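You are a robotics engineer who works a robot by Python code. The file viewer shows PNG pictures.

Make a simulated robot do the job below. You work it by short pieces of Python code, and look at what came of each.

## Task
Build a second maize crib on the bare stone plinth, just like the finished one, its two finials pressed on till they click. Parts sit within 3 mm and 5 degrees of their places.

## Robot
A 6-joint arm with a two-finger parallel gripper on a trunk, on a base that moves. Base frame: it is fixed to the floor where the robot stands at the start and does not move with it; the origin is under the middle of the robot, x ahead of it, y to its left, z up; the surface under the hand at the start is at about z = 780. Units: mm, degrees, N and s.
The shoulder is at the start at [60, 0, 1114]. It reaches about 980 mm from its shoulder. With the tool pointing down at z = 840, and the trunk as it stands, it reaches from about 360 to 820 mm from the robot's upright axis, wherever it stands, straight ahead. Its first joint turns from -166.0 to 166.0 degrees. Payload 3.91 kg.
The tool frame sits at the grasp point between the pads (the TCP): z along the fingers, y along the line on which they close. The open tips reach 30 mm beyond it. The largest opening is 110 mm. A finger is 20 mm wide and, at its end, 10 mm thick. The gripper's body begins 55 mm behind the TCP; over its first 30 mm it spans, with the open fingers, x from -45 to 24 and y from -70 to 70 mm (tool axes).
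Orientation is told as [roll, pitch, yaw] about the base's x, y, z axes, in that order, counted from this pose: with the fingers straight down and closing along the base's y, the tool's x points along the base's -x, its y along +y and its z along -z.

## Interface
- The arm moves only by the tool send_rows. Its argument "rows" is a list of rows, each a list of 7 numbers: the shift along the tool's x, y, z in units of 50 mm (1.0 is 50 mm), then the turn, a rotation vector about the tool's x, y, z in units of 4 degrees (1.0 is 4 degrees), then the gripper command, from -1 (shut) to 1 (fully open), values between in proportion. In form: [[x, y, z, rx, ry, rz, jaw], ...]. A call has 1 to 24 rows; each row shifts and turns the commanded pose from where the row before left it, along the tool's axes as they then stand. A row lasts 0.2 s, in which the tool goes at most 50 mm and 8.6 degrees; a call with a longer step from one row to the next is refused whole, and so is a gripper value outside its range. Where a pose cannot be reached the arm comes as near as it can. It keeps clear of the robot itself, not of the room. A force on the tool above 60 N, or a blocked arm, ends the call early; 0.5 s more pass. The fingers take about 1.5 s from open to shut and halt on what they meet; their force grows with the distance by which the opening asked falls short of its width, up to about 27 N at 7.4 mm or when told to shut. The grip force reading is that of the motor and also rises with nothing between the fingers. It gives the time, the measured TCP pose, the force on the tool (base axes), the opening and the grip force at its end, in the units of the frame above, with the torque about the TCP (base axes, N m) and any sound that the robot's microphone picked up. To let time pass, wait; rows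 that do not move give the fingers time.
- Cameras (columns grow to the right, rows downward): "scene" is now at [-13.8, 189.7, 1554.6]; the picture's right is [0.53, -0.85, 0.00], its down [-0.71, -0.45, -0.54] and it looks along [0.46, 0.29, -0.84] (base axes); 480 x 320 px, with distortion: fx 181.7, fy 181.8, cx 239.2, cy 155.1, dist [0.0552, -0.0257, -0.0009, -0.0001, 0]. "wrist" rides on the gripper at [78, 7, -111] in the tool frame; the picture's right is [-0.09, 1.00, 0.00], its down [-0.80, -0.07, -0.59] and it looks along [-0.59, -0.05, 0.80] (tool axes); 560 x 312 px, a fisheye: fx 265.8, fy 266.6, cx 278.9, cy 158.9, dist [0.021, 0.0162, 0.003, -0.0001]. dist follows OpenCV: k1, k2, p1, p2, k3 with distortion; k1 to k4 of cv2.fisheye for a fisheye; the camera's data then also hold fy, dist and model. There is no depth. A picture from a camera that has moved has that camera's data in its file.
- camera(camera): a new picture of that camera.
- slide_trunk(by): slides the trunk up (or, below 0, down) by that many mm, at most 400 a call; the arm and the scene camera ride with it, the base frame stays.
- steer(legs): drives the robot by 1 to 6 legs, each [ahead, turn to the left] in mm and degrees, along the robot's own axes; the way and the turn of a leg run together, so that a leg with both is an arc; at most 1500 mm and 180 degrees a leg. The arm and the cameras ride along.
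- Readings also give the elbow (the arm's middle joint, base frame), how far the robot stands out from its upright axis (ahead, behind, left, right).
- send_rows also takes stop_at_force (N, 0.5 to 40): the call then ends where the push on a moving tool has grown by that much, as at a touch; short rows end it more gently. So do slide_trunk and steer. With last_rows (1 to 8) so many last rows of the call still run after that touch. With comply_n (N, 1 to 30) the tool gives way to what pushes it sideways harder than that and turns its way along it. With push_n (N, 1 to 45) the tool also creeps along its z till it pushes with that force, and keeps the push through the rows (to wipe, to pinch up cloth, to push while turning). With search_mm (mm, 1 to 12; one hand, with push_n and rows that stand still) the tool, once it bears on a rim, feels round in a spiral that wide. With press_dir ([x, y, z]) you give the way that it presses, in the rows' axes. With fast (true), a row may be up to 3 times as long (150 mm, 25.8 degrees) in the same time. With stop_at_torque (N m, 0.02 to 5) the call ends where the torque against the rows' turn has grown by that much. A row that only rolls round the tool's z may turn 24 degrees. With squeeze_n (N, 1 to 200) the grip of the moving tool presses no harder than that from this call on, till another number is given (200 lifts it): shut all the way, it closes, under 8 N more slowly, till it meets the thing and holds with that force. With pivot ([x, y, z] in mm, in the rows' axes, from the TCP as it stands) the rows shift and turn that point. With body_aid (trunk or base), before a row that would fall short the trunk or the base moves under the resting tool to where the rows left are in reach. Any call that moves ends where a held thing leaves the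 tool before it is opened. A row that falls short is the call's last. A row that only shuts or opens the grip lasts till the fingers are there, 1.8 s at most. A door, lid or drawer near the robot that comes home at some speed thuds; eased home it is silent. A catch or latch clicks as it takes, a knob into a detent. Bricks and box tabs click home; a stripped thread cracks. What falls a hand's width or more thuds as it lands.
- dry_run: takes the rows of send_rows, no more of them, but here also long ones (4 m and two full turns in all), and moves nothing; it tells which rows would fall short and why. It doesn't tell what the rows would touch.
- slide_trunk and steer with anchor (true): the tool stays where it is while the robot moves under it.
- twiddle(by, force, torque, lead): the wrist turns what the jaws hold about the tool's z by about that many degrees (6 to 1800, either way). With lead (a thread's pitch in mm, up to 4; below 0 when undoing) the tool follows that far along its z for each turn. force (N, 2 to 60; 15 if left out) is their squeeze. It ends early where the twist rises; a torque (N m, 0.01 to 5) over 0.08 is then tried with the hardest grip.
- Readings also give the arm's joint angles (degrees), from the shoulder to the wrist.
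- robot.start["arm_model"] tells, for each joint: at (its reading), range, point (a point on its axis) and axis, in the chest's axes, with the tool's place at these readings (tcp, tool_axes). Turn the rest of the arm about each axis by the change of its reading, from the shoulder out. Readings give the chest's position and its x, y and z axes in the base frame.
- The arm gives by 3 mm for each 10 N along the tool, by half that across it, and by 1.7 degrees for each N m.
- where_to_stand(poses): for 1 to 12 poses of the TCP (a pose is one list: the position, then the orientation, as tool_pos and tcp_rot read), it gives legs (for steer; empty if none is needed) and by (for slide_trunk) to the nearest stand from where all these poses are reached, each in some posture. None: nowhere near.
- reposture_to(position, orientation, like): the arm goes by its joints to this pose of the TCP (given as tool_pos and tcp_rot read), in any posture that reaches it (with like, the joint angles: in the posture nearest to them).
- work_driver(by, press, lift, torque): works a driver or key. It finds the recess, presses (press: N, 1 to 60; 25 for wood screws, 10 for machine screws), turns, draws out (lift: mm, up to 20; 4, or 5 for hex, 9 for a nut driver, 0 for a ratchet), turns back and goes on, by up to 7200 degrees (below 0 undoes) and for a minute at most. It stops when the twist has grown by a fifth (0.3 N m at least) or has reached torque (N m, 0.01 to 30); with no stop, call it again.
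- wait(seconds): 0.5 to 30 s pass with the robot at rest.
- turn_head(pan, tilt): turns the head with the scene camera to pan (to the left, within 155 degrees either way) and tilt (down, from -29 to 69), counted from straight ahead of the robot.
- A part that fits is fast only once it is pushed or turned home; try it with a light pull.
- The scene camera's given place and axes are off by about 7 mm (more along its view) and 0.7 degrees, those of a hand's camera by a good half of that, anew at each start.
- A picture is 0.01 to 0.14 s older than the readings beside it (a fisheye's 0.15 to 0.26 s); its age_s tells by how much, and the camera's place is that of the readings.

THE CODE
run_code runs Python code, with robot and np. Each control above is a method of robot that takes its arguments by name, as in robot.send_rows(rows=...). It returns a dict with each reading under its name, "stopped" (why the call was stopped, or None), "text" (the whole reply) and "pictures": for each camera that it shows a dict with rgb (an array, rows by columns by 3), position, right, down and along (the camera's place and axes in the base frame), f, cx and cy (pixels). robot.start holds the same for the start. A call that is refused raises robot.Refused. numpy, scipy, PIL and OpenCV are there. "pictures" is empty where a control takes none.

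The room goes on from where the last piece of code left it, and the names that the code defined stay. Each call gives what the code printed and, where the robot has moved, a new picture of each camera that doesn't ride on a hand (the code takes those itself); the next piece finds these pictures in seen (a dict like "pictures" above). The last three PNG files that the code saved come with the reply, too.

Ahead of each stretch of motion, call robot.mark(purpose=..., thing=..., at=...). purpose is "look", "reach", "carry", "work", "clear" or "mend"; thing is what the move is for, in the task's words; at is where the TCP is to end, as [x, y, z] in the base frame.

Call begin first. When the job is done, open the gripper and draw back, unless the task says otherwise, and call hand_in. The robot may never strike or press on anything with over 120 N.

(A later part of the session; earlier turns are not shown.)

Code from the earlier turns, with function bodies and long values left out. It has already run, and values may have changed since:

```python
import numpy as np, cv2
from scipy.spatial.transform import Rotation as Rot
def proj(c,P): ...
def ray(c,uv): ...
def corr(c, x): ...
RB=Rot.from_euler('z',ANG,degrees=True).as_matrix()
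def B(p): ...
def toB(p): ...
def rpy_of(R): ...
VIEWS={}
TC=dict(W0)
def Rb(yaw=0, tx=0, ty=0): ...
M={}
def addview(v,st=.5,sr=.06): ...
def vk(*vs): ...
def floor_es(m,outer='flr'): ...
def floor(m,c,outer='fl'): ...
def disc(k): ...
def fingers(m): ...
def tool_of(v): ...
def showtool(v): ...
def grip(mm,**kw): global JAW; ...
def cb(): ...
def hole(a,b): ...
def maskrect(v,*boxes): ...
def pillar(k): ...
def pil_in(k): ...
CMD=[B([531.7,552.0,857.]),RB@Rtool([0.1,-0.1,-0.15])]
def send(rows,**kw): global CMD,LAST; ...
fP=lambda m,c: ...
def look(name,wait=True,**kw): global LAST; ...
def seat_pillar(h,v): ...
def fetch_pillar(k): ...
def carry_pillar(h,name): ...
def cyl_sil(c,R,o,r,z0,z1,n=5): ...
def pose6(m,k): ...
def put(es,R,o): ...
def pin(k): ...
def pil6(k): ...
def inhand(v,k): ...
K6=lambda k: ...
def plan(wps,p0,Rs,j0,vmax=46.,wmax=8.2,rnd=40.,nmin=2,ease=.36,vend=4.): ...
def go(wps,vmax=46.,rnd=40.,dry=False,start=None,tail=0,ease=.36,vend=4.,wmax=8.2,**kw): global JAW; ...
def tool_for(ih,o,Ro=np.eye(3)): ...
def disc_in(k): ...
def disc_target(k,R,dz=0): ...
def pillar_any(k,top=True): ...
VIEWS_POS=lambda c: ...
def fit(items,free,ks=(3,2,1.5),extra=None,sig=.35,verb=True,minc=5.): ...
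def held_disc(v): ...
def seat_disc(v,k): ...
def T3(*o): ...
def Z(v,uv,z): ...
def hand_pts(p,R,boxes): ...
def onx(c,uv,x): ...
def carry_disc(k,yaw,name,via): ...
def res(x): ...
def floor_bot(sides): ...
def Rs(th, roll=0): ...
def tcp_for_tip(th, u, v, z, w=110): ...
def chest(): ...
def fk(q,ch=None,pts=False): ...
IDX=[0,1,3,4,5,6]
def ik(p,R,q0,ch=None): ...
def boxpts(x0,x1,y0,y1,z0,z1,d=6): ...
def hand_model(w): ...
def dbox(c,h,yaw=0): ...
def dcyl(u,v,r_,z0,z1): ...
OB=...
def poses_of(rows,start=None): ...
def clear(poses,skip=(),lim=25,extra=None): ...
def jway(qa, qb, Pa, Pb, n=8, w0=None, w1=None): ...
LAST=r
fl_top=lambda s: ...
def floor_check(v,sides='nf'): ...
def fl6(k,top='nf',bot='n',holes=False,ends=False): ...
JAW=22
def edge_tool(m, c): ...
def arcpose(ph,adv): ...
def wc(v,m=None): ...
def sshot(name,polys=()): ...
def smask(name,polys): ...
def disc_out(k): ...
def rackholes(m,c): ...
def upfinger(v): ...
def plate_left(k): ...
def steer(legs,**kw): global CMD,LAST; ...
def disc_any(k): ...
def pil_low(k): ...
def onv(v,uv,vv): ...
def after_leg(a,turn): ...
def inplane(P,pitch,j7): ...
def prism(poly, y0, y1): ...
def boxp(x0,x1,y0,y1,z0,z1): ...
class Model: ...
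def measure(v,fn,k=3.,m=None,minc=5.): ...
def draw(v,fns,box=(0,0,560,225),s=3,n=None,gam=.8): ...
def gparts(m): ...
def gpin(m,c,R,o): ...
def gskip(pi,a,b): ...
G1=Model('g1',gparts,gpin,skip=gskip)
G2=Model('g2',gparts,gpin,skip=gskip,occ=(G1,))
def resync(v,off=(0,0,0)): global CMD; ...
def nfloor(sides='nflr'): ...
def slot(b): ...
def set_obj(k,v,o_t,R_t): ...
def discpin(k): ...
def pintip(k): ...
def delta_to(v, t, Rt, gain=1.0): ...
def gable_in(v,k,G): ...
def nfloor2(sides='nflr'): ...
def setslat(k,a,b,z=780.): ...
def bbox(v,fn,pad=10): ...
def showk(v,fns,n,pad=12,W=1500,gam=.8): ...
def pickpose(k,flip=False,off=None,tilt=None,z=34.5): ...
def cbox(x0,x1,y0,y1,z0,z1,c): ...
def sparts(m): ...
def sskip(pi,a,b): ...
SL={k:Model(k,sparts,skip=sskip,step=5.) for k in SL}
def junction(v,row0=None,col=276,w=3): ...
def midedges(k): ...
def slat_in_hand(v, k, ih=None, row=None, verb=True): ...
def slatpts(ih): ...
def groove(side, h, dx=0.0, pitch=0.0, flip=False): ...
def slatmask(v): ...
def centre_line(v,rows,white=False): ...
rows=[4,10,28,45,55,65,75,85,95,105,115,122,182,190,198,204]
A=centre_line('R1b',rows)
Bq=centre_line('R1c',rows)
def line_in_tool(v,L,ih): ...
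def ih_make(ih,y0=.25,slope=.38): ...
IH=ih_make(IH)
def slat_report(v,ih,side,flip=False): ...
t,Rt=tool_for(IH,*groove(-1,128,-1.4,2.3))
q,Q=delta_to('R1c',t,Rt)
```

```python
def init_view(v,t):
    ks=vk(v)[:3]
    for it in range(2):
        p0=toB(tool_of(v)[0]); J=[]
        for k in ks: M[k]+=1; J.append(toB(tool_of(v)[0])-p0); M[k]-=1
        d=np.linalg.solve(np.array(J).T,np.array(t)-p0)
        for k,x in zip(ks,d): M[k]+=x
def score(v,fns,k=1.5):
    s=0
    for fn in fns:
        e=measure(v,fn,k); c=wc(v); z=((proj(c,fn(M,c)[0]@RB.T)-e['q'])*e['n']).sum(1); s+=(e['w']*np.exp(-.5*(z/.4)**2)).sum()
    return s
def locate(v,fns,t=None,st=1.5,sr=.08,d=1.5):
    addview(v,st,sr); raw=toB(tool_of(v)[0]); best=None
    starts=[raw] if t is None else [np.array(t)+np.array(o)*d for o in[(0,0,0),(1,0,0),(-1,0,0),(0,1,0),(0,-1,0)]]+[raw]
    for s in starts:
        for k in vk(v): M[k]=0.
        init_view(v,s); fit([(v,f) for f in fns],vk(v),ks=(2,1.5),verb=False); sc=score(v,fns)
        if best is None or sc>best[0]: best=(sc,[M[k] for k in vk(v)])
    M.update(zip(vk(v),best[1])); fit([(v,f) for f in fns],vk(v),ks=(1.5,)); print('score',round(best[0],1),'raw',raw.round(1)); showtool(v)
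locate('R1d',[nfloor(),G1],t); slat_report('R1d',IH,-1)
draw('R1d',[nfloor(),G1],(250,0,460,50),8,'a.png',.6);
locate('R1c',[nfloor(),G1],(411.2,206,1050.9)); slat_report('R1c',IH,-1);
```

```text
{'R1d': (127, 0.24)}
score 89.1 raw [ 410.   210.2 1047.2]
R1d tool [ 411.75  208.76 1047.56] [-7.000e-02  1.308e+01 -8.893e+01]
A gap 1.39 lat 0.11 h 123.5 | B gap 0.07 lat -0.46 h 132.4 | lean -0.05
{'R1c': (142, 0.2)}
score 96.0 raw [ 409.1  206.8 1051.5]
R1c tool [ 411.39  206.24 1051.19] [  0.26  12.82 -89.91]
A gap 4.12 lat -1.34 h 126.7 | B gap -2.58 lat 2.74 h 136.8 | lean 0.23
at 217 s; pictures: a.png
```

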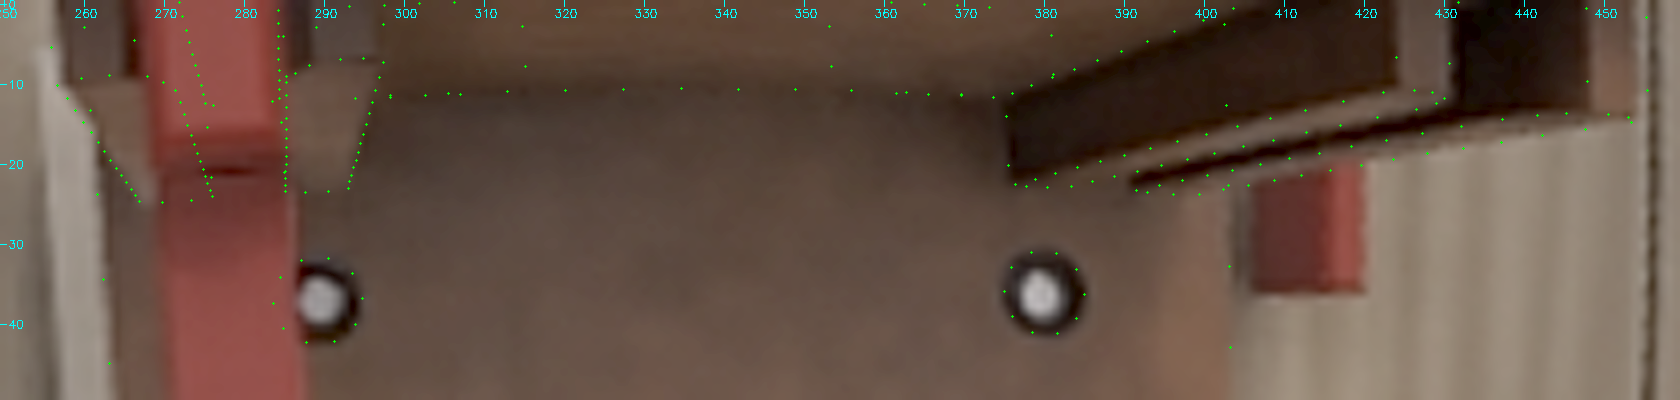

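```python
def via(v,ih,side,specs,flip=False,base=None):
    out=[]
    for h,dx,pt in specs:
        t,Rt=tool_for(ih,*groove(side,h,dx,pt,flip)); out.append(delta_to(v,t,Rt))
    return out
W=via('R1d',IH,-1,[(119,-1.2,2.3),(117,.9,2.3),(110,.9,1.),(100,.2,0),(88,0,0)])
r=go(W,vmax=3.5,rnd=1.5,vend=3,stop_at_force=3.)
look('R1e',show=False); slatmask('R1e'); print(junction('R1e',20.7))
draw('R1e',[],(0,0,560,225),3,'a.png',.6);
```

```text
rows 12
t 219.7 tcp(b) [ 410.3  209.  1008.5] rpy(b) [  0.   14.7 -89.1] F(b) [ 0.2  0.  -0.1] M(b) [ 0.03 -0.   -0.03] w 6.7 gf 27.2 stop None
   > joints allow a turn about the tool's z of: [110.0, -220.0]
   cmd [ 412.1  209.7 1009.4] [ -0.25  14.85 -88.88]
mean force [ 0.77  0.54 -0.4 ] M [ 0.007 -0.035 -0.02 ]
R1e cam-derived tcp [ 408.02  209.43 1008.78] [  0.12  14.73 -89.  ]
20.966809421841543
at 220 s; pictures: scene, a.png
```

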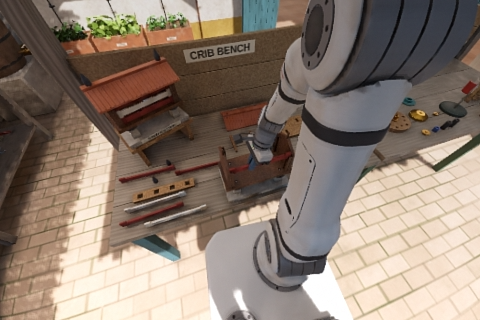

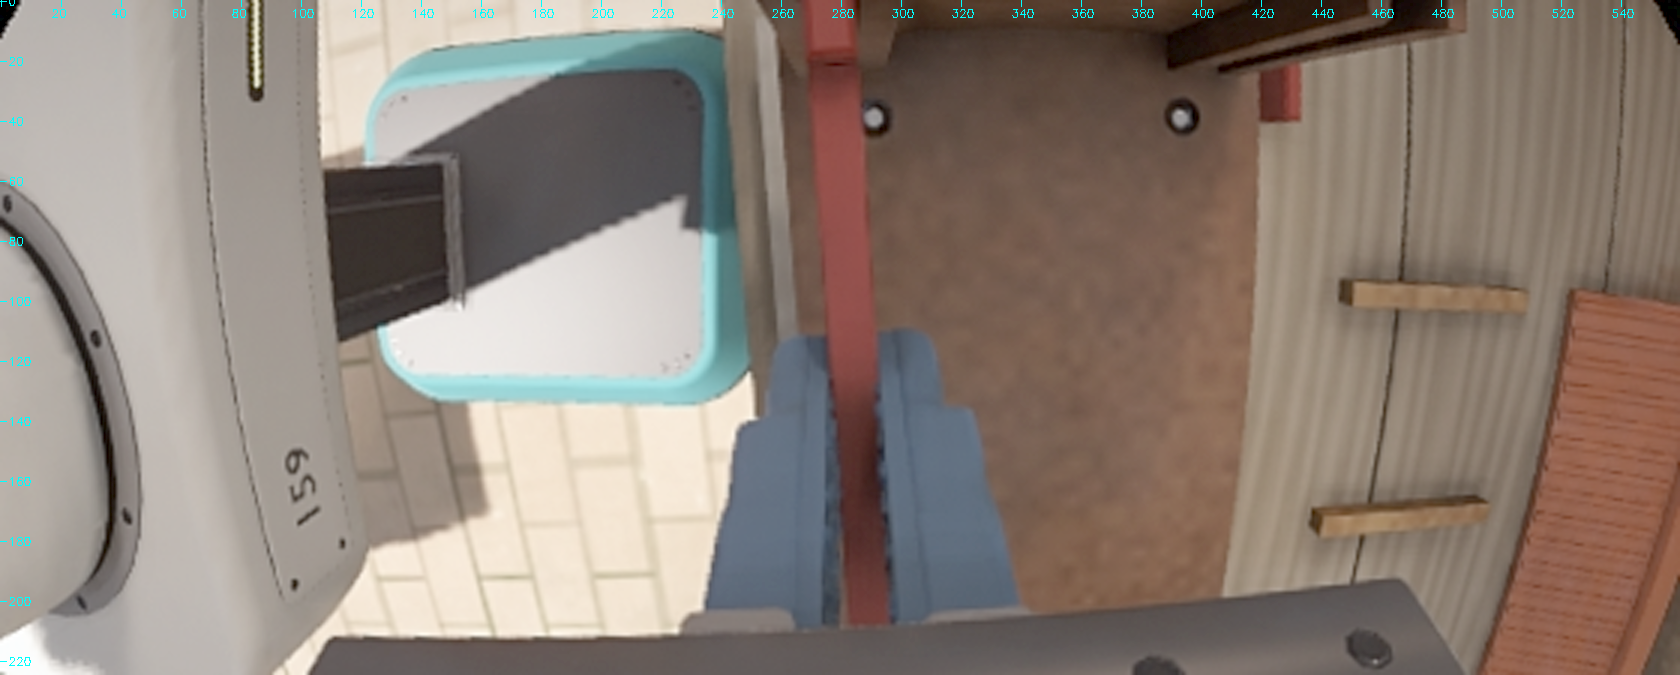

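```python
t,Rt=tool_for(IH,*groove(-1,88)); locate('R1e',[nfloor(),G1],t); slat_report('R1e',IH,-1)
W=via('R1e',IH,-1,[(70,0,0),(-2.5,0,0)])
r=go(W,vmax=5,rnd=1.5,vend=3,stop_at_force=4.)
look('R1f',show=False); slatmask('R1f'); print(junction('R1f',20.7))
t,Rt=tool_for(IH,*groove(-1,0)); locate('R1f',[nfloor(),G1],t); slat_report('R1f',IH,-1)
draw('R1f',[nfloor(),G1],(0,0,560,225),3,'a.png',.6);
```

```text
{'R1e': (124, 0.22)}
score 85.9 raw [ 408.   209.4 1008.8]
R1e tool [ 411.01  208.63 1009.19] [  0.09  14.76 -88.98]
A gap 0.38 lat 0.61 h 87.7 | B gap 0.93 lat 0.45 h 89.2 | lean 0.09
rows 20
t 224.8 tcp(b) [411.7 209.3 921.7] rpy(b) [ -0.2  15.2 -89. ] F(b) [0.9 0.9 2.2] M(b) [ 0.06 -0.02  0.03] w 6.7 gf 27.0 stop stopped in row 20: the force on the tool changed by as much as was asked; the commanded pose now lies on the row's line, as far along as the tool got
   > joints allow a turn about the tool's z of: [130.0, -210.0]
   > stopped in row 20: the force on the tool changed by as much as was asked; the commanded pose now lies on the row's line, as far along as the tool got
   cmd [412.7 209.2 921.7] [ -0.34  15.2  -88.94]
mean force [ 0.35 -1.23  0.6 ] M [-0.028  0.012 -0.03 ]
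R1f cam-derived tcp [409.9  209.09 921.52] [ -0.27  15.24 -88.96]
20.899224806201552
{'R1f': (63, 0.32)}
score 37.6 raw [409.9 209.1 921.5]
R1f tool [411.87 208.18 922.8 ] [ -0.25  15.22 -89.04]
A gap 0.54 lat 0.02 h 2.0 | B gap 0.73 lat -0.29 h 1.6 | lean -0.25
at 225 s; pictures: scene, a.png
```

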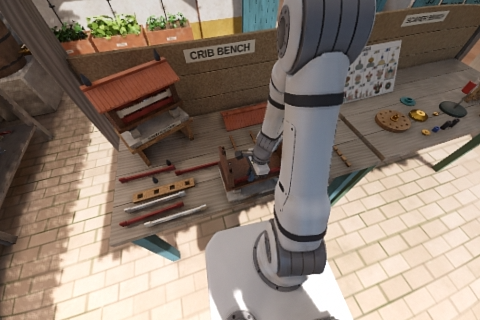

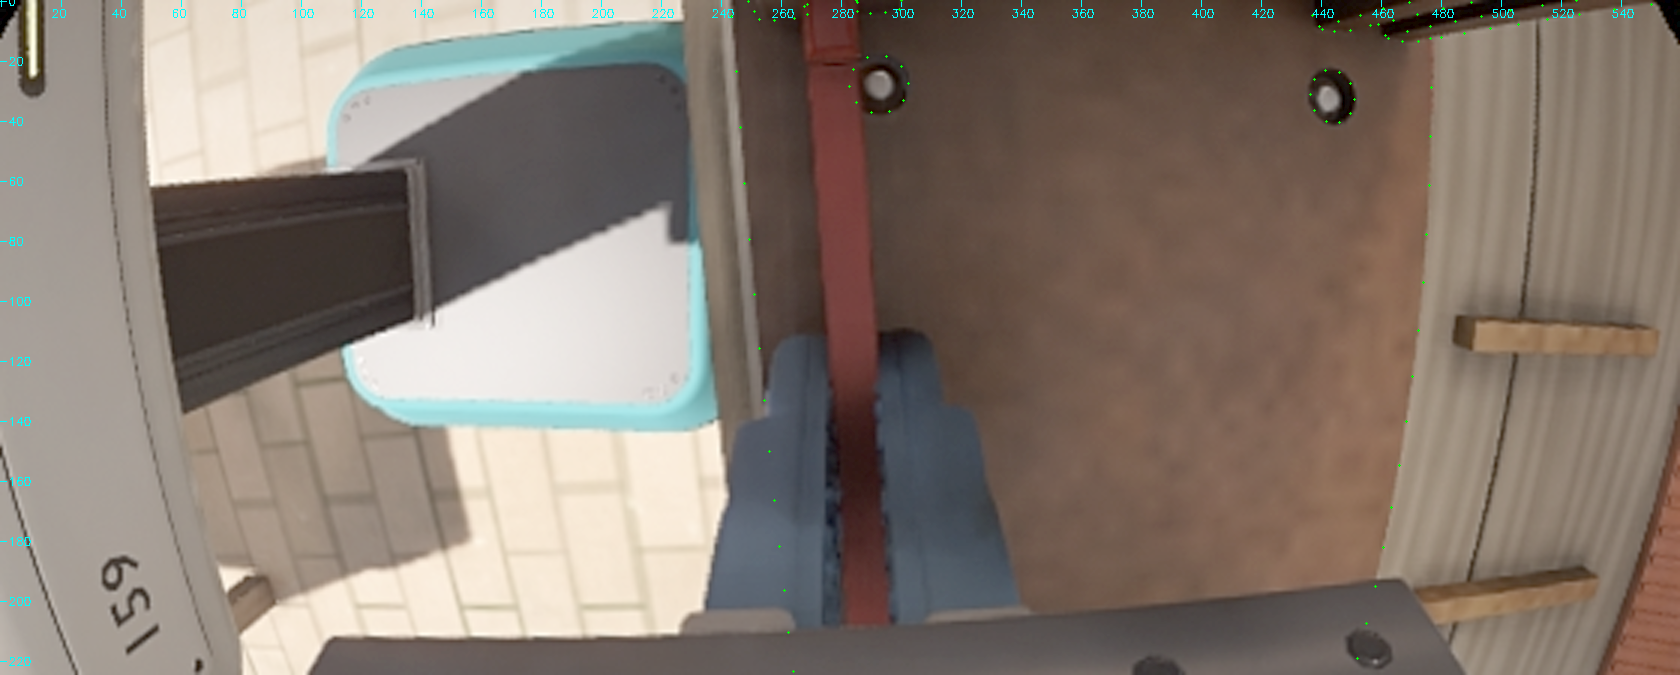

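```python
def cam_at(p,R):
    t=corr(TC,np.array([M['x%d'%i] for i in range(6)])); c=dict(t); c['position']=B(p)+R@t['position']
    for k in('right','down','along'): c[k]=R@t[k]
    return c
FC=np.array([832,572,1036.]); fl=np.array([-121,266,0])/292.2; fn_=np.array([fl[1],-fl[0],0])
print(fn_)
def wallpts(side,z,s): return FC+fn_*side*55.6+fl*s+[0,0,z]
for p,yaw,ty,tx in[((478,662,1010),-88,15,0),((478,662,1015),-88,0,0),((478,662,1015),-70,0,0),((478,600,1015),-60,0,0),((478,600,1015),-75,0,-10),((478,600,1015),-75,0,10),((478,620,1010),-80,10,-15),((478,640,1010),-88,10,-20)]:
    c=cam_at(p,Rb(yaw,tx,ty)); P=np.array([wallpts(-1,z,s) for s in(100,0,-100) for z in(33,66)])
    cp=toB(c['position']); d=P[2]-cp
    print(p,yaw,ty,tx,'cam',cp.round(0),'off-normal %.0f'%np.degrees(np.arccos(d[:2]@fn_[:2]/np.linalg.norm(d[:2]))),proj(c,P@RB.T).round(0).tolist())
```

```text
[0.91033539 0.41409993 0.        ]
(478, 662, 1010) -88 15 0 cam [ 480.  706. 1128.] off-normal 52 [[660.0, 207.0], [703.0, 232.0], [624.0, 290.0], [652.0, 315.0], [594.0, 338.0], [613.0, 361.0]]
(478, 662, 1015) -88 0 0 cam [ 479.  735. 1118.] off-normal 56 [[636.0, 213.0], [667.0, 246.0], [591.0, 272.0], [609.0, 299.0], [559.0, 304.0], [572.0, 327.0]]
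(478, 662, 1015) -70 0 0 cam [ 456.  732. 1118.] off-normal 54 [[565.0, 280.0], [584.0, 312.0], [513.0, 323.0], [525.0, 349.0], [478.0, 348.0], [486.0, 369.0]]
(478, 600, 1015) -60 0 0 cam [ 444.  665. 1118.] off-normal 43 [[579.0, 269.0], [601.0, 301.0], [514.0, 320.0], [526.0, 348.0], [468.0, 350.0], [475.0, 372.0]]
(478, 600, 1015) -75 0 -10 cam [ 445.  667. 1117.] off-normal 44 [[602.0, 171.0], [632.0, 196.0], [555.0, 240.0], [575.0, 263.0], [519.0, 282.0], [533.0, 302.0]]
(478, 600, 1015) -75 0 10 cam [ 479.  676. 1115.] off-normal 47 [[676.0, 261.0], [706.0, 306.0], [596.0, 326.0], [611.0, 361.0], [544.0, 358.0], [551.0, 386.0]]
(478, 620, 1010) -80 10 -15 cam [ 443.  669. 1121.] off-normal 44 [[592.0, 160.0], [625.0, 177.0], [560.0, 236.0], [584.0, 254.0], [533.0, 285.0], [551.0, 302.0]]
(478, 640, 1010) -88 10 -20 cam [ 440.  693. 1118.] off-normal 47 [[577.0, 132.0], [610.0, 146.0], [555.0, 204.0], [580.0, 218.0], [536.0, 250.0], [555.0, 263.0]]
at 225 s; pictures: none, as the robot has not moved
```

```python
vm=np.ones((312,560),np.uint8)
cv2.fillPoly(vm,[np.array([[60,311],[68,265],[85,235],[105,208],[225,200],[245,105],[325,105],[345,198],[468,188],[503,238],[515,265],[538,311]])],0)
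yy,xx=np.mgrid[:312,:560]; vm[np.hypot(xx-279,yy-159)>300]=0
dist=cv2.distanceTransform(np.pad(vm,1),cv2.DIST_L2,3)[1:-1,1:-1]
res=[]
for v_ in(480,540,600,660):
  for u_ in(440,480):
    for yaw in range(-100,-9,10):
      for ty in(-30,-20,-10,0,10):
        for tx in(-40,-30,-20,-10,0):
            R=Rb(yaw,tx,ty); c=cam_at((u_,v_,1000),R); cp=toB(c['position'])
            dd=FC-cp; off=np.degrees(np.arccos(dd[:2]@fn_[:2]/np.linalg.norm(dd[:2])))
            zc=1085+17/(111/np.cos(np.radians(off)))*(np.linalg.norm(dd[:2])-55/np.cos(np.radians(off)))
            p=np.array([u_,v_,1000+zc-cp[2]]); c=cam_at(p,R)
            s0=np.tan(np.radians(off))*55*np.sign((cp-FC)@fl)
            P=np.array([wallpts(-1,z,s0+s) for s in(25,-25) for z in(25,75)]); q=proj(c,P@RB.T).round().astype(int)
            if (q<0).any() or (q[:,0]>559).any() or (q[:,1]>311).any(): continue
            m=dist[q[:,1],q[:,0]].min()
            if m>4: res.append((round(np.degrees(Rot.from_matrix(R.T@Rb(-88,0,15)).magnitude())),u_,v_,round(p[2]),yaw,tx,ty,round(off),round(float(m)),q[0].tolist(),q[3].tolist()))
res.sort()
for r_ in res[:25]: print(r_)
```

```text
(31, 440, 600, 1035, -80, -30, 10, 33, 12, [511, 133], [537, 179])
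(31, 440, 660, 1030, -90, -30, 10, 42, 7, [516, 129], [544, 172])
(31, 440, 660, 1031, -80, -30, 10, 41, 15, [501, 171], [525, 215])
(31, 440, 660, 1039, -70, -10, -10, 46, 5, [522, 209], [522, 261])
(31, 480, 600, 1030, -80, -30, 10, 34, 11, [508, 135], [537, 186])
(31, 480, 660, 1024, -90, -30, 10, 44, 6, [512, 136], [544, 183])
(31, 480, 660, 1026, -80, -30, 10, 42, 6, [497, 177], [523, 225])
(32, 440, 660, 1042, -80, -20, -10, 46, 6, [524, 145], [536, 195])
(32, 480, 660, 1037, -80, -20, -10, 48, 10, [517, 151], [530, 206])
(33, 440, 540, 1047, -80, -30, 0, 28, 5, [517, 69], [543, 118])
(33, 440, 600, 1043, -80, -30, 0, 36, 17, [506, 108], [529, 155])
(33, 440, 660, 1040, -80, -30, 0, 43, 23, [494, 145], [514, 189])
(33, 480, 600, 1038, -80, -30, 0, 37, 16, [503, 111], [528, 163])
(33, 480, 660, 1034, -80, -30, 0, 45, 15, [490, 151], [512, 199])
(34, 440, 600, 1048, -70, -20, -10, 37, 12, [517, 146], [526, 198])
(34, 440, 660, 1037, -90, -30, 0, 45, 11, [512, 105], [537, 149])
(34, 480, 600, 1043, -70, -20, -10, 39, 13, [513, 148], [523, 206])
(34, 480, 660, 1032, -90, -30, 0, 46, 11, [508, 112], [535, 161])
(35, 440, 480, 1044, -70, -30, 10, 17, 8, [516, 98], [542, 145])
(35, 440, 540, 1041, -70, -30, 10, 25, 17, [507, 136], [531, 184])
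(35, 440, 540, 1042, -60, -20, 0, 26, 7, [522, 174], [532, 228])
(35, 440, 600, 1037, -70, -30, 10, 32, 5, [496, 175], [517, 221])
(35, 480, 480, 1039, -70, -30, 10, 16, 5, [515, 92], [545, 144])
(35, 480, 540, 1035, -70, -30, 10, 25, 14, [506, 134], [532, 186])
(36, 440, 480, 1053, -70, -30, 0, 20, 10, [514, 73], [537, 123])
at 225 s; pictures: none, as the robot has not moved
```

```python
OB['sF']=dbox(groove(-1,16.5)[0],(4,125,16.5),M['N_a'])
c0=cb(); pl=np.array([485,570,1036.]); Rl=Rb(-78,-35,8)
c=cam_at(pl,Rl); print(toB(c['position']).round(0),proj(c,np.array([wallpts(-1,z,s) for s in(110,30,-110) for z in(0,99)])@RB.T).round(0).tolist())
wps=[(c0+[0,0,150],CMD[1],28),((418,340,1078),Rb(-87,-5,14),28),(pl,Rl,28)]
JAW0=JAW; JAW=28
rows,_=plan([(B(w[0]),)+tuple(w[1:]) for w in wps],CMD[0],CMD[1],28)
clear(poses_of(rows)); print(len(rows))
p,R=pickpose('w1',z=37.)
go(wps+[(p+[0,0,100],R),(p,R)],dry=True); JAW=JAW0
```

```text
[ 413.  614. 1129.] [[473.0, 63.0], [561.0, 84.0], [467.0, 124.0], [542.0, 151.0], [452.0, 201.0], [508.0, 230.0]]
[((9.5, 0), ('tips', 'sF')), ((17.5, 0), ('fingers', 'sF')), ((19.8, 0), ('tips', 'floor')), ((22.3, 5), ('tips', 'g1pin'))]
18
would fall short: row 12 (row 12: joint 6 at its end (1 is at the shoulder); short by 12.0 mm and 2.0 degrees; another posture of the arm reaches the last pose; with body_aid the robot looks for a place from which the rows are in reach)
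at 225 s; pictures: scene
```

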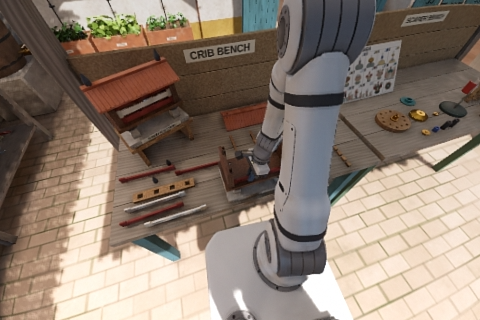

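```python
def jpath(wps,show=True,j0=None,step=1):
    rows,_=plan([(B(w[0]),)+tuple(w[1:]) for w in wps],CMD[0],CMD[1],JAW); q=np.array(LAST['joint angles']); out=[]
    for p,R,w in poses_of(rows):
        q,e=ik(p,R,q); out.append(np.r_[q[IDX],e])
    out=np.array(out)
    if show: print(out[::step].round(0))
    return out
np.set_printoptions(suppress=True,linewidth=160)
jpath(wps);
```

```text
[[  7.  20. 143.  36.  26.  42.   0.]
 [  7.  15. 142.  30.  30.  49.   0.]
 [  7.   8. 141.  24.  38.  56.   0.]
 [  7.   2. 138.  21.  46.  62.   0.]
 [  1.  -2. 138.  21.  47.  67.   0.]
 [ -7.  -3. 139.  21.  43.  74.   0.]
 [-16.  -2. 138.  21.  39.  81.   0.]
 [-24.  -1. 138.  20.  32.  88.   0.]
 [-32.   2. 137.  16.  23.  96.   0.]
 [-39.   6. 136.   4.  15. 110.   0.]
 [-45.  10. 133. -21.  10. 138.   0.]
 [-48.  12. 131. -47.   9. 165.   0.]
 [-50.  14. 130. -64.  10. 182.   0.]
 [-51.  15. 129. -72.  11. 191.   0.]
 [-51.  16. 129. -77.  11. 196.   0.]
 [-52.  16. 128. -80.  12. 199.   0.]
 [-52.  17. 128. -82.  12. 201.   0.]
 [-53.  17. 128. -84.  12. 203.   0.]]
at 225 s; pictures: none, as the robot has not moved
```

```python
res=[]; qw=ik(B(p+[0,0,200]),R,[-45,20,0,120,0,40,45])[0]; print(qw.round(0))
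for v_ in(540,600,660,720):
  for u_ in(480,530):
    for yaw in range(-100,-9,10):
      for ty in(-30,-20,-10,0,10,20):
        for tx in(-40,-30,-20,-10,0):
            R_=Rb(yaw,tx,ty); c=cam_at((u_,v_,1000),R_); cp=toB(c['position'])
            dd=FC-cp; off=np.degrees(np.arccos(dd[:2]@fn_[:2]/np.linalg.norm(dd[:2])))
            if off>48: continue
            zc=1085+17/(111/np.cos(np.radians(off)))*(np.linalg.norm(dd[:2])-55/np.cos(np.radians(off)))
            p_=np.array([u_,v_,1000+zc-cp[2]]); c=cam_at(p_,R_)
            s0=np.tan(np.radians(off))*55*np.sign((cp-FC)@fl)
            P=np.array([wallpts(-1,z,s0+s) for s in(25,-25) for z in(25,75)]); q=proj(c,P@RB.T).round().astype(int)
            if (q<0).any() or (q[:,0]>559).any() or (q[:,1]>311).any(): continue
            m=dist[q[:,1],q[:,0]].min()
            if m>7:
                qq,e=ik(B(p_),R_,qw)
                res.append((round(np.linalg.norm(qq-qw)),round(np.degrees(Rot.from_matrix(R_.T@Rb(-88,0,15)).magnitude())),u_,v_,round(p_[2]),yaw,tx,ty,round(off),round(float(m)),q[0].tolist(),qq[IDX].round(0).tolist()))
res.sort()
for r_ in res[:25]: print(r_)
```

```text
[-51.  31.   0. 102.  17.  38. 121.]
(50, 39, 530, 540, 1042, -60, -20, -10, 29, 14, [508, 144], [-47.0, 21.0, 115.0, -29.0, 30.0, 127.0])
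(52, 34, 530, 600, 1036, -70, -20, -10, 41, 15, [506, 152], [-53.0, 28.0, 105.0, -30.0, 38.0, 142.0])
(54, 35, 480, 540, 1035, -70, -30, 10, 25, 14, [506, 134], [-46.0, 15.0, 130.0, -7.0, 4.0, 114.0])
(56, 35, 530, 540, 1028, -70, -30, 10, 25, 11, [503, 130], [-41.0, 20.0, 124.0, 19.0, 6.0, 85.0])
(56, 39, 480, 540, 1049, -60, -20, -10, 29, 17, [511, 146], [-52.0, 17.0, 121.0, -32.0, 30.0, 134.0])
(58, 34, 480, 600, 1043, -70, -20, -10, 39, 13, [513, 148], [-58.0, 24.0, 111.0, -32.0, 38.0, 148.0])
(61, 51, 530, 540, 1071, -60, -10, -30, 35, 15, [519, 119], [-54.0, 26.0, 103.0, -38.0, 58.0, 134.0])
(62, 41, 530, 600, 1051, -70, -20, -20, 43, 28, [497, 124], [-56.0, 30.0, 101.0, -37.0, 50.0, 149.0])
(62, 43, 530, 540, 1042, -70, -40, 10, 24, 29, [458, 116], [-42.0, 18.0, 129.0, 9.0, -7.0, 94.0])
(62, 48, 530, 600, 1063, -70, 0, -30, 47, 10, [533, 165], [-56.0, 38.0, 84.0, -26.0, 76.0, 131.0])
(62, 51, 480, 540, 1078, -60, -10, -30, 33, 14, [524, 120], [-58.0, 22.0, 109.0, -38.0, 59.0, 138.0])
(63, 45, 530, 540, 1057, -60, -20, -20, 32, 26, [500, 115], [-51.0, 22.0, 112.0, -41.0, 40.0, 140.0])
(63, 48, 530, 600, 1065, -70, -10, -30, 46, 20, [515, 126], [-57.0, 35.0, 90.0, -33.0, 68.0, 141.0])
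(64, 48, 480, 600, 1071, -70, -10, -30, 43, 12, [525, 124], [-61.0, 31.0, 96.0, -32.0, 68.0, 145.0])
(66, 41, 480, 600, 1058, -70, -20, -20, 41, 24, [505, 120], [-61.0, 26.0, 106.0, -37.0, 51.0, 154.0])
(67, 45, 480, 540, 1064, -60, -20, -20, 31, 27, [503, 117], [-56.0, 18.0, 118.0, -41.0, 41.0, 145.0])
(68, 41, 480, 540, 1042, -80, -40, 20, 23, 44, [469, 107], [-46.0, 14.0, 137.0, 2.0, -14.0, 110.0])
(68, 41, 530, 540, 1035, -80, -40, 20, 23, 42, [466, 102], [-41.0, 18.0, 130.0, -12.0, -13.0, 121.0])
(69, 40, 530, 540, 1034, -90, -40, 20, 25, 45, [466, 62], [-45.0, 19.0, 130.0, 28.0, -14.0, 92.0])
(70, 52, 530, 600, 1071, -60, -20, -30, 42, 12, [461, 116], [-59.0, 29.0, 100.0, -45.0, 55.0, 147.0])
(71, 41, 480, 540, 1046, -60, -30, 0, 25, 8, [483, 148], [-48.0, 14.0, 128.0, -37.0, 11.0, 138.0])
(71, 49, 530, 600, 1068, -70, -20, -30, 45, 37, [490, 92], [-59.0, 32.0, 96.0, -41.0, 62.0, 152.0])
(72, 52, 480, 600, 1078, -60, -20, -30, 40, 21, [468, 113], [-63.0, 25.0, 105.0, -44.0, 57.0, 151.0])
(72, 52, 530, 540, 1075, -60, -20, -30, 34, 35, [493, 84], [-55.0, 24.0, 109.0, -48.0, 51.0, 147.0])
(73, 49, 480, 600, 1075, -70, -20, -30, 42, 32, [499, 88], [-63.0, 28.0, 101.0, -40.0, 63.0, 156.0])
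at 225 s; pictures: none, as the robot has not moved
```

```python
pl=np.array([500,570,1053.]); Rl=Rb(-66,-22,-17)
c=cam_at(pl,Rl); print(toB(c['position']).round(0),proj(c,np.array([wallpts(-1,z,s) for s in(110,30,-110) for z in(0,99)])@RB.T).round(0).tolist())
c0=cb(); wps=[(c0+[0,0,150],CMD[1],28),((420,340,1080),Rb(-82,-5,5),28),(pl,Rl,28)]
o=jpath(wps,step=2)
assert np.abs(o[:,5]).max()<165 and o[:,4].min()>18
robot.mark(purpose='clear',thing='red slat',at=list(B(c0+[0,0,150])))
grip(28)
rows,_=plan([(B(w[0]),)+tuple(w[1:]) for w in wps],CMD[0],CMD[1],28); clear(poses_of(rows))
robot.mark(purpose='look',thing="finished crib's back wall, on the way to the white slat",at=list(B(pl)))
go(wps)
look('L1',show=False)
draw('L1',[],(0,0,560,312),3,'a.png',.7); draw('L1',[],(430,30,560,240),6,'b.png',.5);
```

```text
[ 436.  651. 1125.] [[503.0, 72.0], [579.0, 140.0], [473.0, 126.0], [530.0, 188.0], [433.0, 187.0], [470.0, 237.0]]
[[  7.  20. 143.  36.  26.  42.   0.]
 [  7.   8. 141.  24.  38.  56.   0.]
 [  0.  -2. 138.  18.  46.  69.   0.]
 [-21.  -2. 137.   8.  40.  92.   0.]
 [-38.   5. 131. -10.  35. 118.   0.]
 [-49.  14. 122. -28.  36. 139.   0.]
 [-53.  19. 116. -36.  39. 146.   0.]
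 [-55.  21. 114. -39.  40. 149.   0.]
 [-56.  22. 113. -40.  40. 150.   0.]]
t 226.1 tcp(b) [411.7 209.3 921.5] rpy(b) [ -0.3  15.2 -89. ] F(b) [-0.2  0.1 -0.3] M(b) [ 0.01 -0.02  0.  ] w 28.0 gf 0.0 stop None
   > mean force: [-0.41, 0.04, 0.4]
   > joints allow a turn about the tool's z of: [130.0, -210.0]
   cmd [412.7 209.2 921.7] [ -0.34  15.2  -88.94]
[((9.5, 0), ('tips', 'sF')), ((17.5, 0), ('fingers', 'sF')), ((19.8, 0), ('tips', 'floor')), ((21.7, 5), ('tips', 'g1pin'))]
rows 18
t 230.1 tcp(b) [ 500.2  565.4 1055.3] rpy(b) [ 23.1 -15.6 -72.6] F(b) [ 1.1 -0.3  0. ] M(b) [0.   0.   0.01] w 28.0 gf 0.0 stop None
   > joints allow a turn about the tool's z of: [20.0, -320.0]
   cmd [ 500.  570. 1053.] [ 22.9  -15.73 -72.53]
mean force [-0.65 -1.03 -0.4 ] M [ 0.009 -0.004  0.02 ]
L1 cam-derived tcp [ 498.98  565.94 1055.16] [ 23.22 -15.57 -72.65]
at 231 s; pictures: scene, a.png, b.png
```

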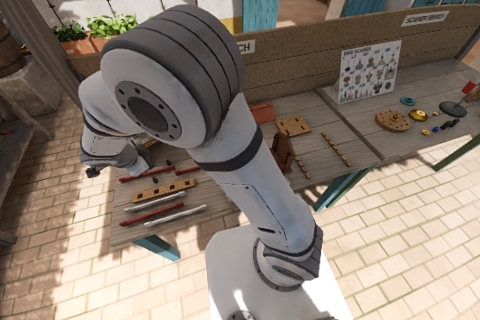

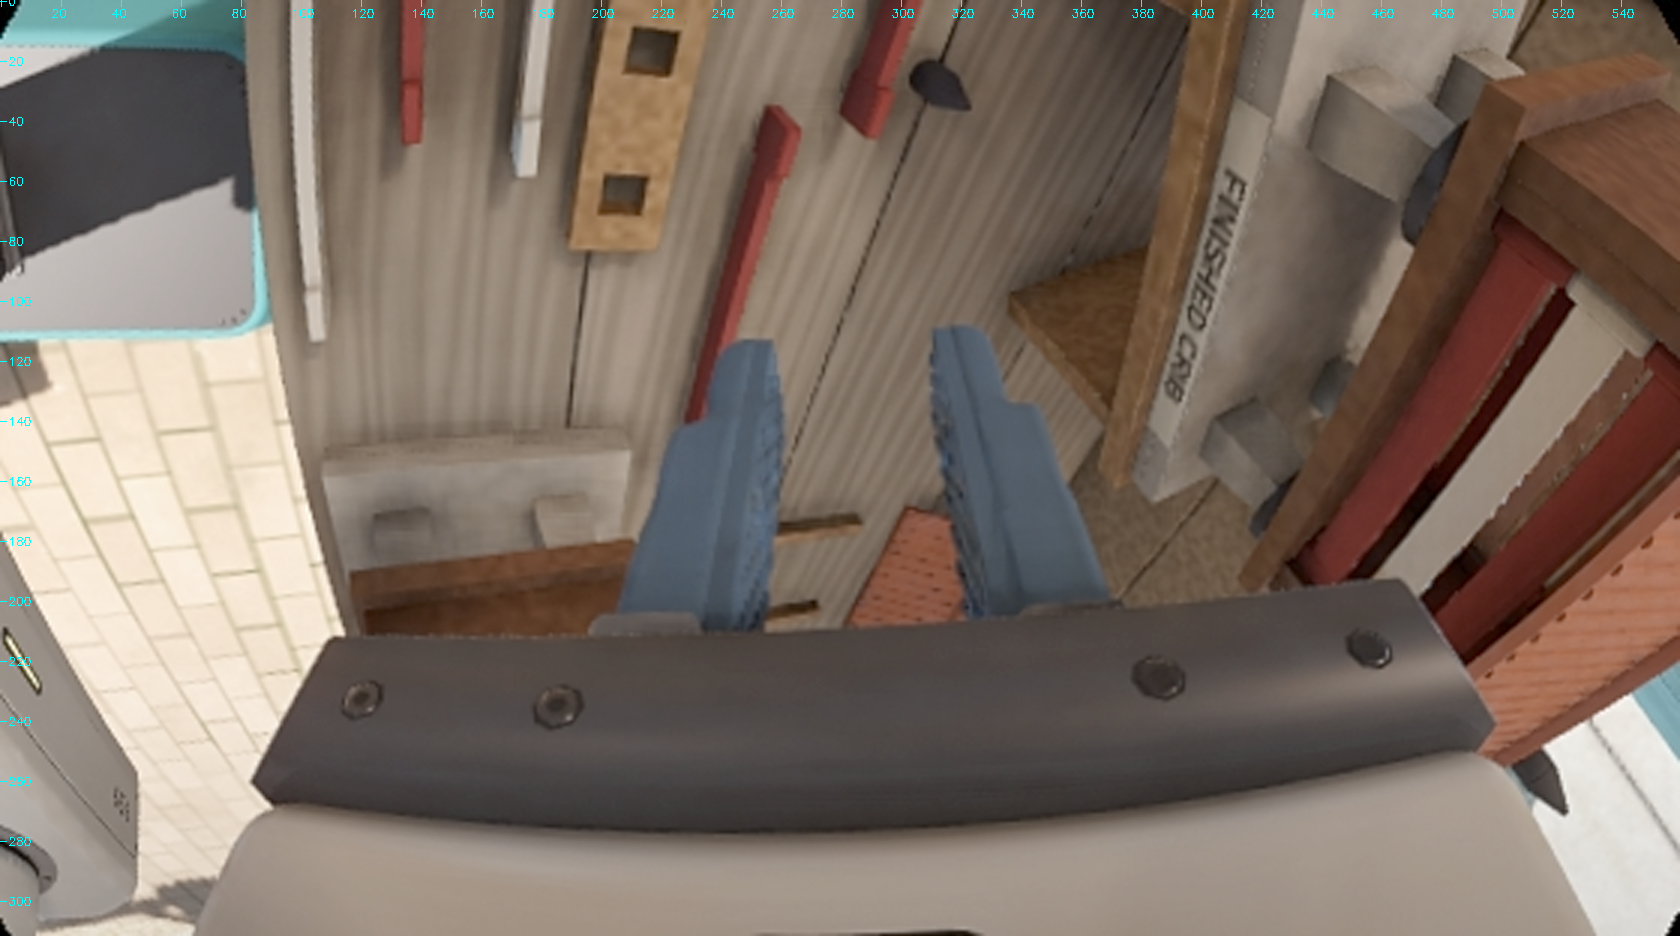

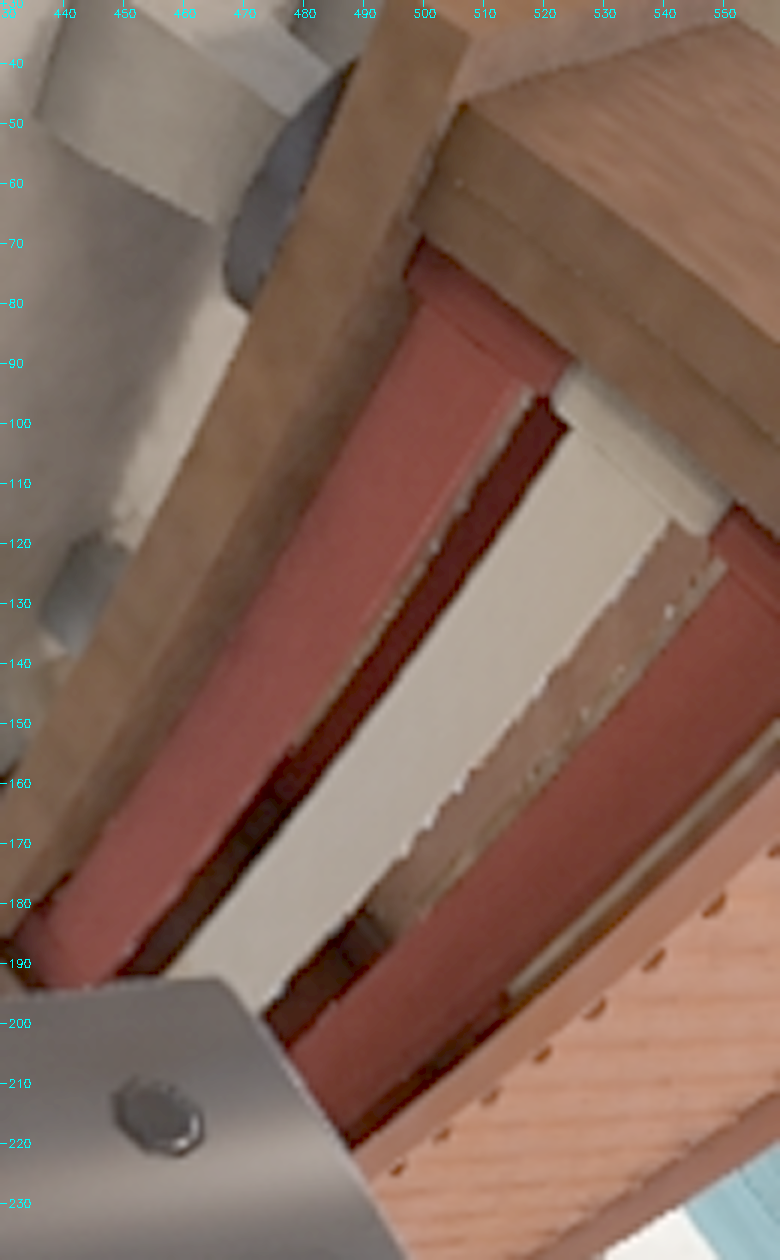

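```python
print('rack near edge',Z('L1',(190,82),796),Z('L1',(199,3),796),'far',Z('L1',(218,82),796),'h',M['h_u'])
print(Z('P3b',(330,63),796),Z('P3b',(421,65),796))
OB['rack']=dbox((530,587,788),(25,140,8))
OB['fin1']=dcyl(589,620,12,780,832); OB['fin2']=dcyl(690,548,12,780,832)
for k in('r2','r3','r4','w1','w2'): OB[k]=dbox((M[k+'_u'],M[k+'_v'],796.5),(125,4,16.5),M[k+'_a'])
p,R=pickpose('w1',z=37.); print(p)
wps=[(p+[0,-10,130],R,25),(p,R,25)]
rows,_=plan([(B(w[0]),)+tuple(w[1:]) for w in wps],CMD[0],CMD[1],28); clear(poses_of(rows)); jpath(wps,step=2);
```

```text
rack near edge [508.1 453.  796. ] [503.  566.7 796. ] far [550.1 453.6 796. ] h 530.4288056545669
[506.6 654.1 796. ] [507.8 719.4 796. ]
[476.27766401 661.94897525 817.        ]
[((5.4, 14), ('tips', 'table')), ((6.1, 14), ('tips', 'rack')), ((8.4, 9), ('tips', 'w1')), ((8.5, 14), ('fingers', 'w1')), ((17.5, 14), ('fingers', 'rack')), ((19.8, 14), ('fingers', 'r4')), ((24.8, 14), ('tips', 'r4'))]
[[-56.  23. 112. -37.  40. 149.   0.]
 [-54.  27. 109. -20.  35. 141.   0.]
 [-52.  33. 106.   6.  31. 126.   0.]
 [-51.  41. 105.  25.  26. 111.   0.]
 [-51.  47. 104.  31.  22. 106.   0.]
 [-51.  50. 103.  33.  20. 104.   0.]
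 [-51.  51. 102.  34.  19. 103.   0.]
 [-51.  52. 102.  35.  19. 101.   0.]]
at 231 s; pictures: none, as the robot has not moved
```

```python
robot.mark(purpose='reach',thing='white slat',at=list(B(p)))
p=p+[-1,2,0]
wps=[(p+[0,-6,130],R,25),(p,R,25)]
go(wps)
look('W1a',show=False)
draw('W1a',[SL['w1']],n='a.png');
```

```text
rows 15
t 233.9 tcp(b) [476.1 662.1 818.3] rpy(b) [  0.3  15.  -88.6] F(b) [ 0.3 -0.  -0.3] M(b) [-0.01  0.   -0.03] w 25.8 gf 0.1 stop None
   > joints allow a turn about the tool's z of: [70.0, -270.0]
   cmd [475.3 663.9 817. ] [ -0.    15.   -88.25]
mean force [ 0.13  0.05 -0.9 ] M [ 0.009 -0.004 -0.02 ]
W1a cam-derived tcp [472.86 663.44 819.5 ] [  0.21  15.07 -88.5 ]
at 234 s; pictures: scene, a.png
```

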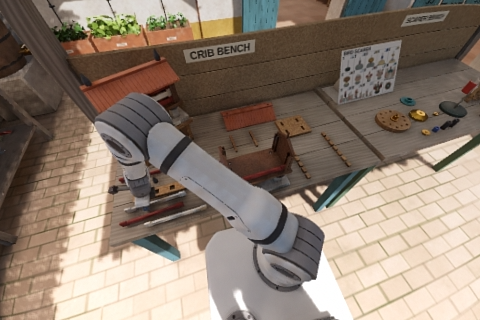

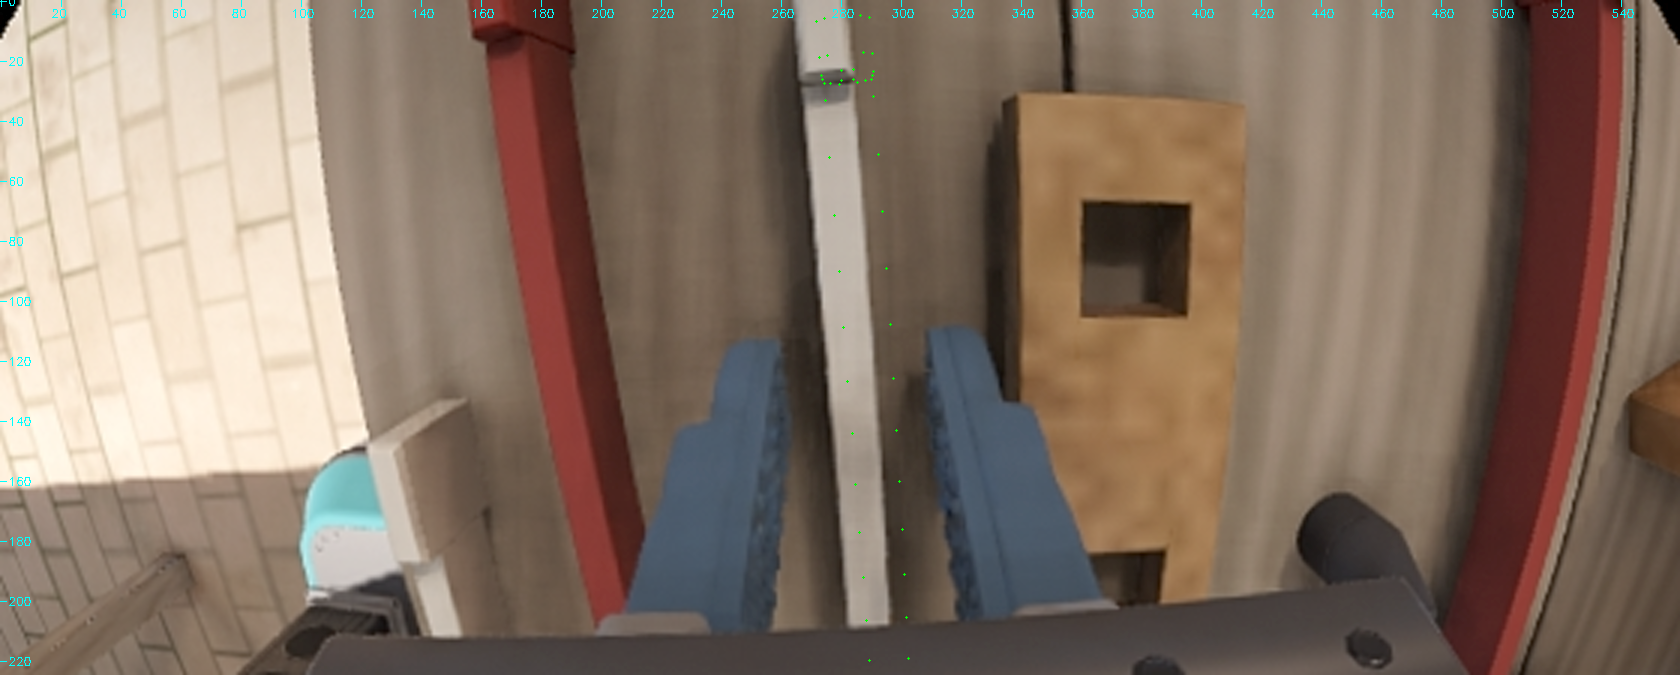

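```python
def take(k,name,row=None,white=False):
    global IH
    grip(0); rd=toB(LAST['tool_pos']); look(name,show=False); raw=toB(tool_of(name)[0]); rd2=toB(LAST['tool_pos'])
    est=cb()*.5+(rd+rd2)*.15+raw*.2; addview(name); init_view(name,est)
    M[k+'_z']=780.; M[k+'_rx']=M[k+'_ry']=0.
    ih=ih_make(inhand(name,k)); set_obj(k,name,*ih)
    rj=junction(name,row); R,o=pose6(M,k); c=wc(name); d=R.T@toB(ray(c,(276.3+(rj-20)*.0645,rj))); p=R.T@(toB(c['position'])-o)
    x=(p+d*((M['sH']-M['sn']-1.)-p[2])/d[2])[0]; o=o+R[:,0]*(x-M['sD']); M.update(zip(K6(k)[:3],o))
    IH=ih_make(inhand(name,k)); print('joint row %.2f'%rj,'in hand',IH[0].round(2),Rot.from_matrix(IH[1]).as_euler('xyz',degrees=True).round(2))
    line_in_tool(name,centre_line(name,[45,55,65,75,85,95,105,115,122,182,190,198],white),IH)
    draw(name,[],(250,0,310,50),12,'b.png'); OB.pop(k,None)
    return rj
RJ=take('w1','W1b',white=True)
```

```text
t 235.2 tcp(b) [474.4 663.3 819.5] rpy(b) [  0.3  15.  -88.6] F(b) [ 0.2 -0.3 -1. ] M(b) [0.02 0.02 0.  ] w 7.2 gf 27.2 stop None
   > mean force: [0.17, -0.05, -0.14]
   > joints allow a turn about the tool's z of: [70.0, -270.0]
   cmd [475.3 663.9 817. ] [ -0.    15.   -88.25]
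mean force [-0.35 -0.07  0.  ] M [ 0.068 -0.018  0.   ]
W1b cam-derived tcp [473.96 664.3  819.22] [  0.15  15.05 -88.42]
joint row 25.44 in hand [-47.13   0.25  26.89] [179.9  -15.05   0.39]
y at centre -0.53, slope deg 0.71 res [-0.15 -0.11 -0.1  -0.02  0.04  0.05  0.24  0.26  0.28 -1.35  0.21  0.66] x [90. 86. 81. 76. 71. 66. 61. 56. 52. 19. 14.  9.]
at 236 s; pictures: scene, b.png
```

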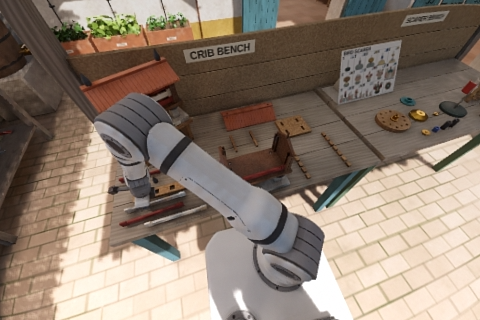

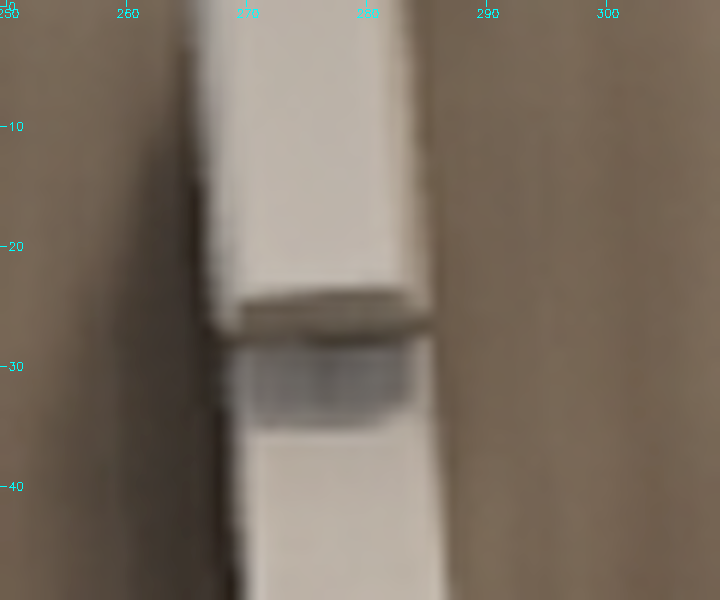

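```python
def junction(v,row0=None,col=276,w=3):
    a=VIEWS[v]['rgb'].astype(float)[:, col-w:col+w+1].sum(2).mean(1)
    lo,hi=(4,45) if row0 is None else (int(row0-4),int(row0+5))
    d=a[lo:hi]-.5*(a[lo-3:hi-3]+a[lo+3:hi+3]); i=lo+int(np.argmin(d)); i=i-3+int(np.argmin(a[i-3:i+4]))
    return i+.5*(a[i-1]-a[i+1])/(a[i-1]-2*a[i]+a[i+1])
def ih_joint(name,k,ih,rj):
    set_obj(k,name,*ih); R,o=pose6(M,k); c=wc(name); d=R.T@toB(ray(c,(276.3+(rj-20)*.0645,rj))); p=R.T@(toB(c['position'])-o)
    x=(p+d*((M['sH']-M['sn']-1.)-p[2])/d[2])[0]; o=o+R[:,0]*(x-M['sD']); M.update(zip(K6(k)[:3],o))
    ih=ih_make(inhand(name,k)); print('joint row %.2f'%rj,'in hand',ih[0].round(2)); return ih
print(junction('R1b')); RJ=junction('W1b'); IH=ih_joint('W1b','w1',IH,RJ)
def carry_plan(side,mid,flip=False):
    ph,Rh=tool_for(IH,*groove(side,131,-1.4,2.3,flip)); c0=cb()
    return [(c0+[0,0,70],CMD[1])]+mid+[(ph+[0,0,22],Rh),(ph,Rh)]
wps=carry_plan(-1,[((425,560,1060),Rb(-89,0,14)),((412,420,1080),Rb(-89,0,13))])
rows,_=plan([(B(w[0]),)+tuple(w[1:]) for w in wps],CMD[0],CMD[1],0); clear(poses_of(rows),extra=slatpts(IH)); print(len(rows)); go(wps,dry=True)
```

```text
20.752762430939228
joint row 27.83 in hand [-48.25   0.25  26.58]
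[((6.0, 20), ('held', 'g1')), ((12.5, 0), ('held', 'table')), ((14.4, 20), ('held', 'g2')), ((19.2, 0), ('tips', 'table')), ((19.9, 0), ('tips', 'rack')), ((21.0, 20), ('held', 'g1postN')), ((21.3, 0), ('held', 'rack'))]
21
every row is in reach
at 236 s; pictures: scene
```

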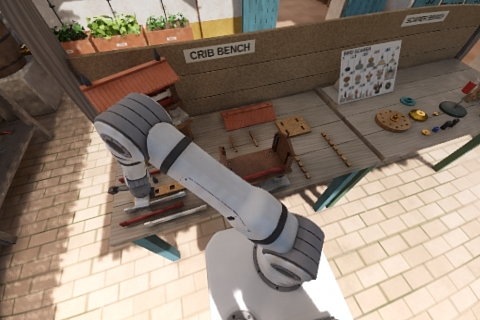

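```python
IH=ih_joint('W1b','w1',IH,27.5)
def hover_look(name,side,flip=False,gab=None,t=None):
    look(name,show=False); slatmask(name); gab=gab or (G2 if flip else G1)
    locate(name,[nfloor(),gab],cb() if t is None else t,d=2.); o=slat_report(name,IH,side,flip); print('joint row',round(junction(name,RJ),2),'was',round(RJ,2))
    draw(name,[nfloor(),gab],(0,0,560,225),3,'a.png',.6)
    b=(250,0,460,50) if (side<0)!=flip else (100,0,310,50)
    draw(name,[nfloor(),gab],b,8,'b.png',.6); return o
robot.mark(purpose='carry',thing='white slat',at=list(B(tool_for(IH,*groove(-1,33))[0])))
wps=carry_plan(-1,[((425,560,1060),Rb(-89,0,14)),((412,420,1080),Rb(-89,0,13))])
go(wps)
hover_look('W1c',-1);
```

```text
joint row 27.50 in hand [-48.1    0.25  26.63]
rows 21
t 240.4 tcp(b) [ 408.9  209.1 1051.5] rpy(b) [  0.3  12.9 -89.1] F(b) [-0.4  0.1  0.4] M(b) [ 0.06 -0.04 -0.02] w 7.2 gf 26.7 stop None
   > joints allow a turn about the tool's z of: [110.0, -230.0]
   cmd [ 411.6  211.4 1051.7] [ -0.02  12.75 -89.05]
mean force [ 0.48  0.12 -0.1 ] M [ 0.028 -0.012 -0.01 ]
W1c cam-derived tcp [ 407.62  209.42 1051.66] [  0.32  12.87 -89.1 ]
{'W1c': (110, 0.18)}
score 83.0 raw [ 407.6  209.4 1051.7]
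W1c tool [ 409.39  210.17 1051.96] [  0.45  12.85 -89.01]
A gap 3.25 lat 1.77 h 126.4 | B gap -1.76 lat 2.14 h 135.9 | lean 0.45
joint row 27.88 was 27.83
at 241 s; pictures: scene, a.png, b.png
```

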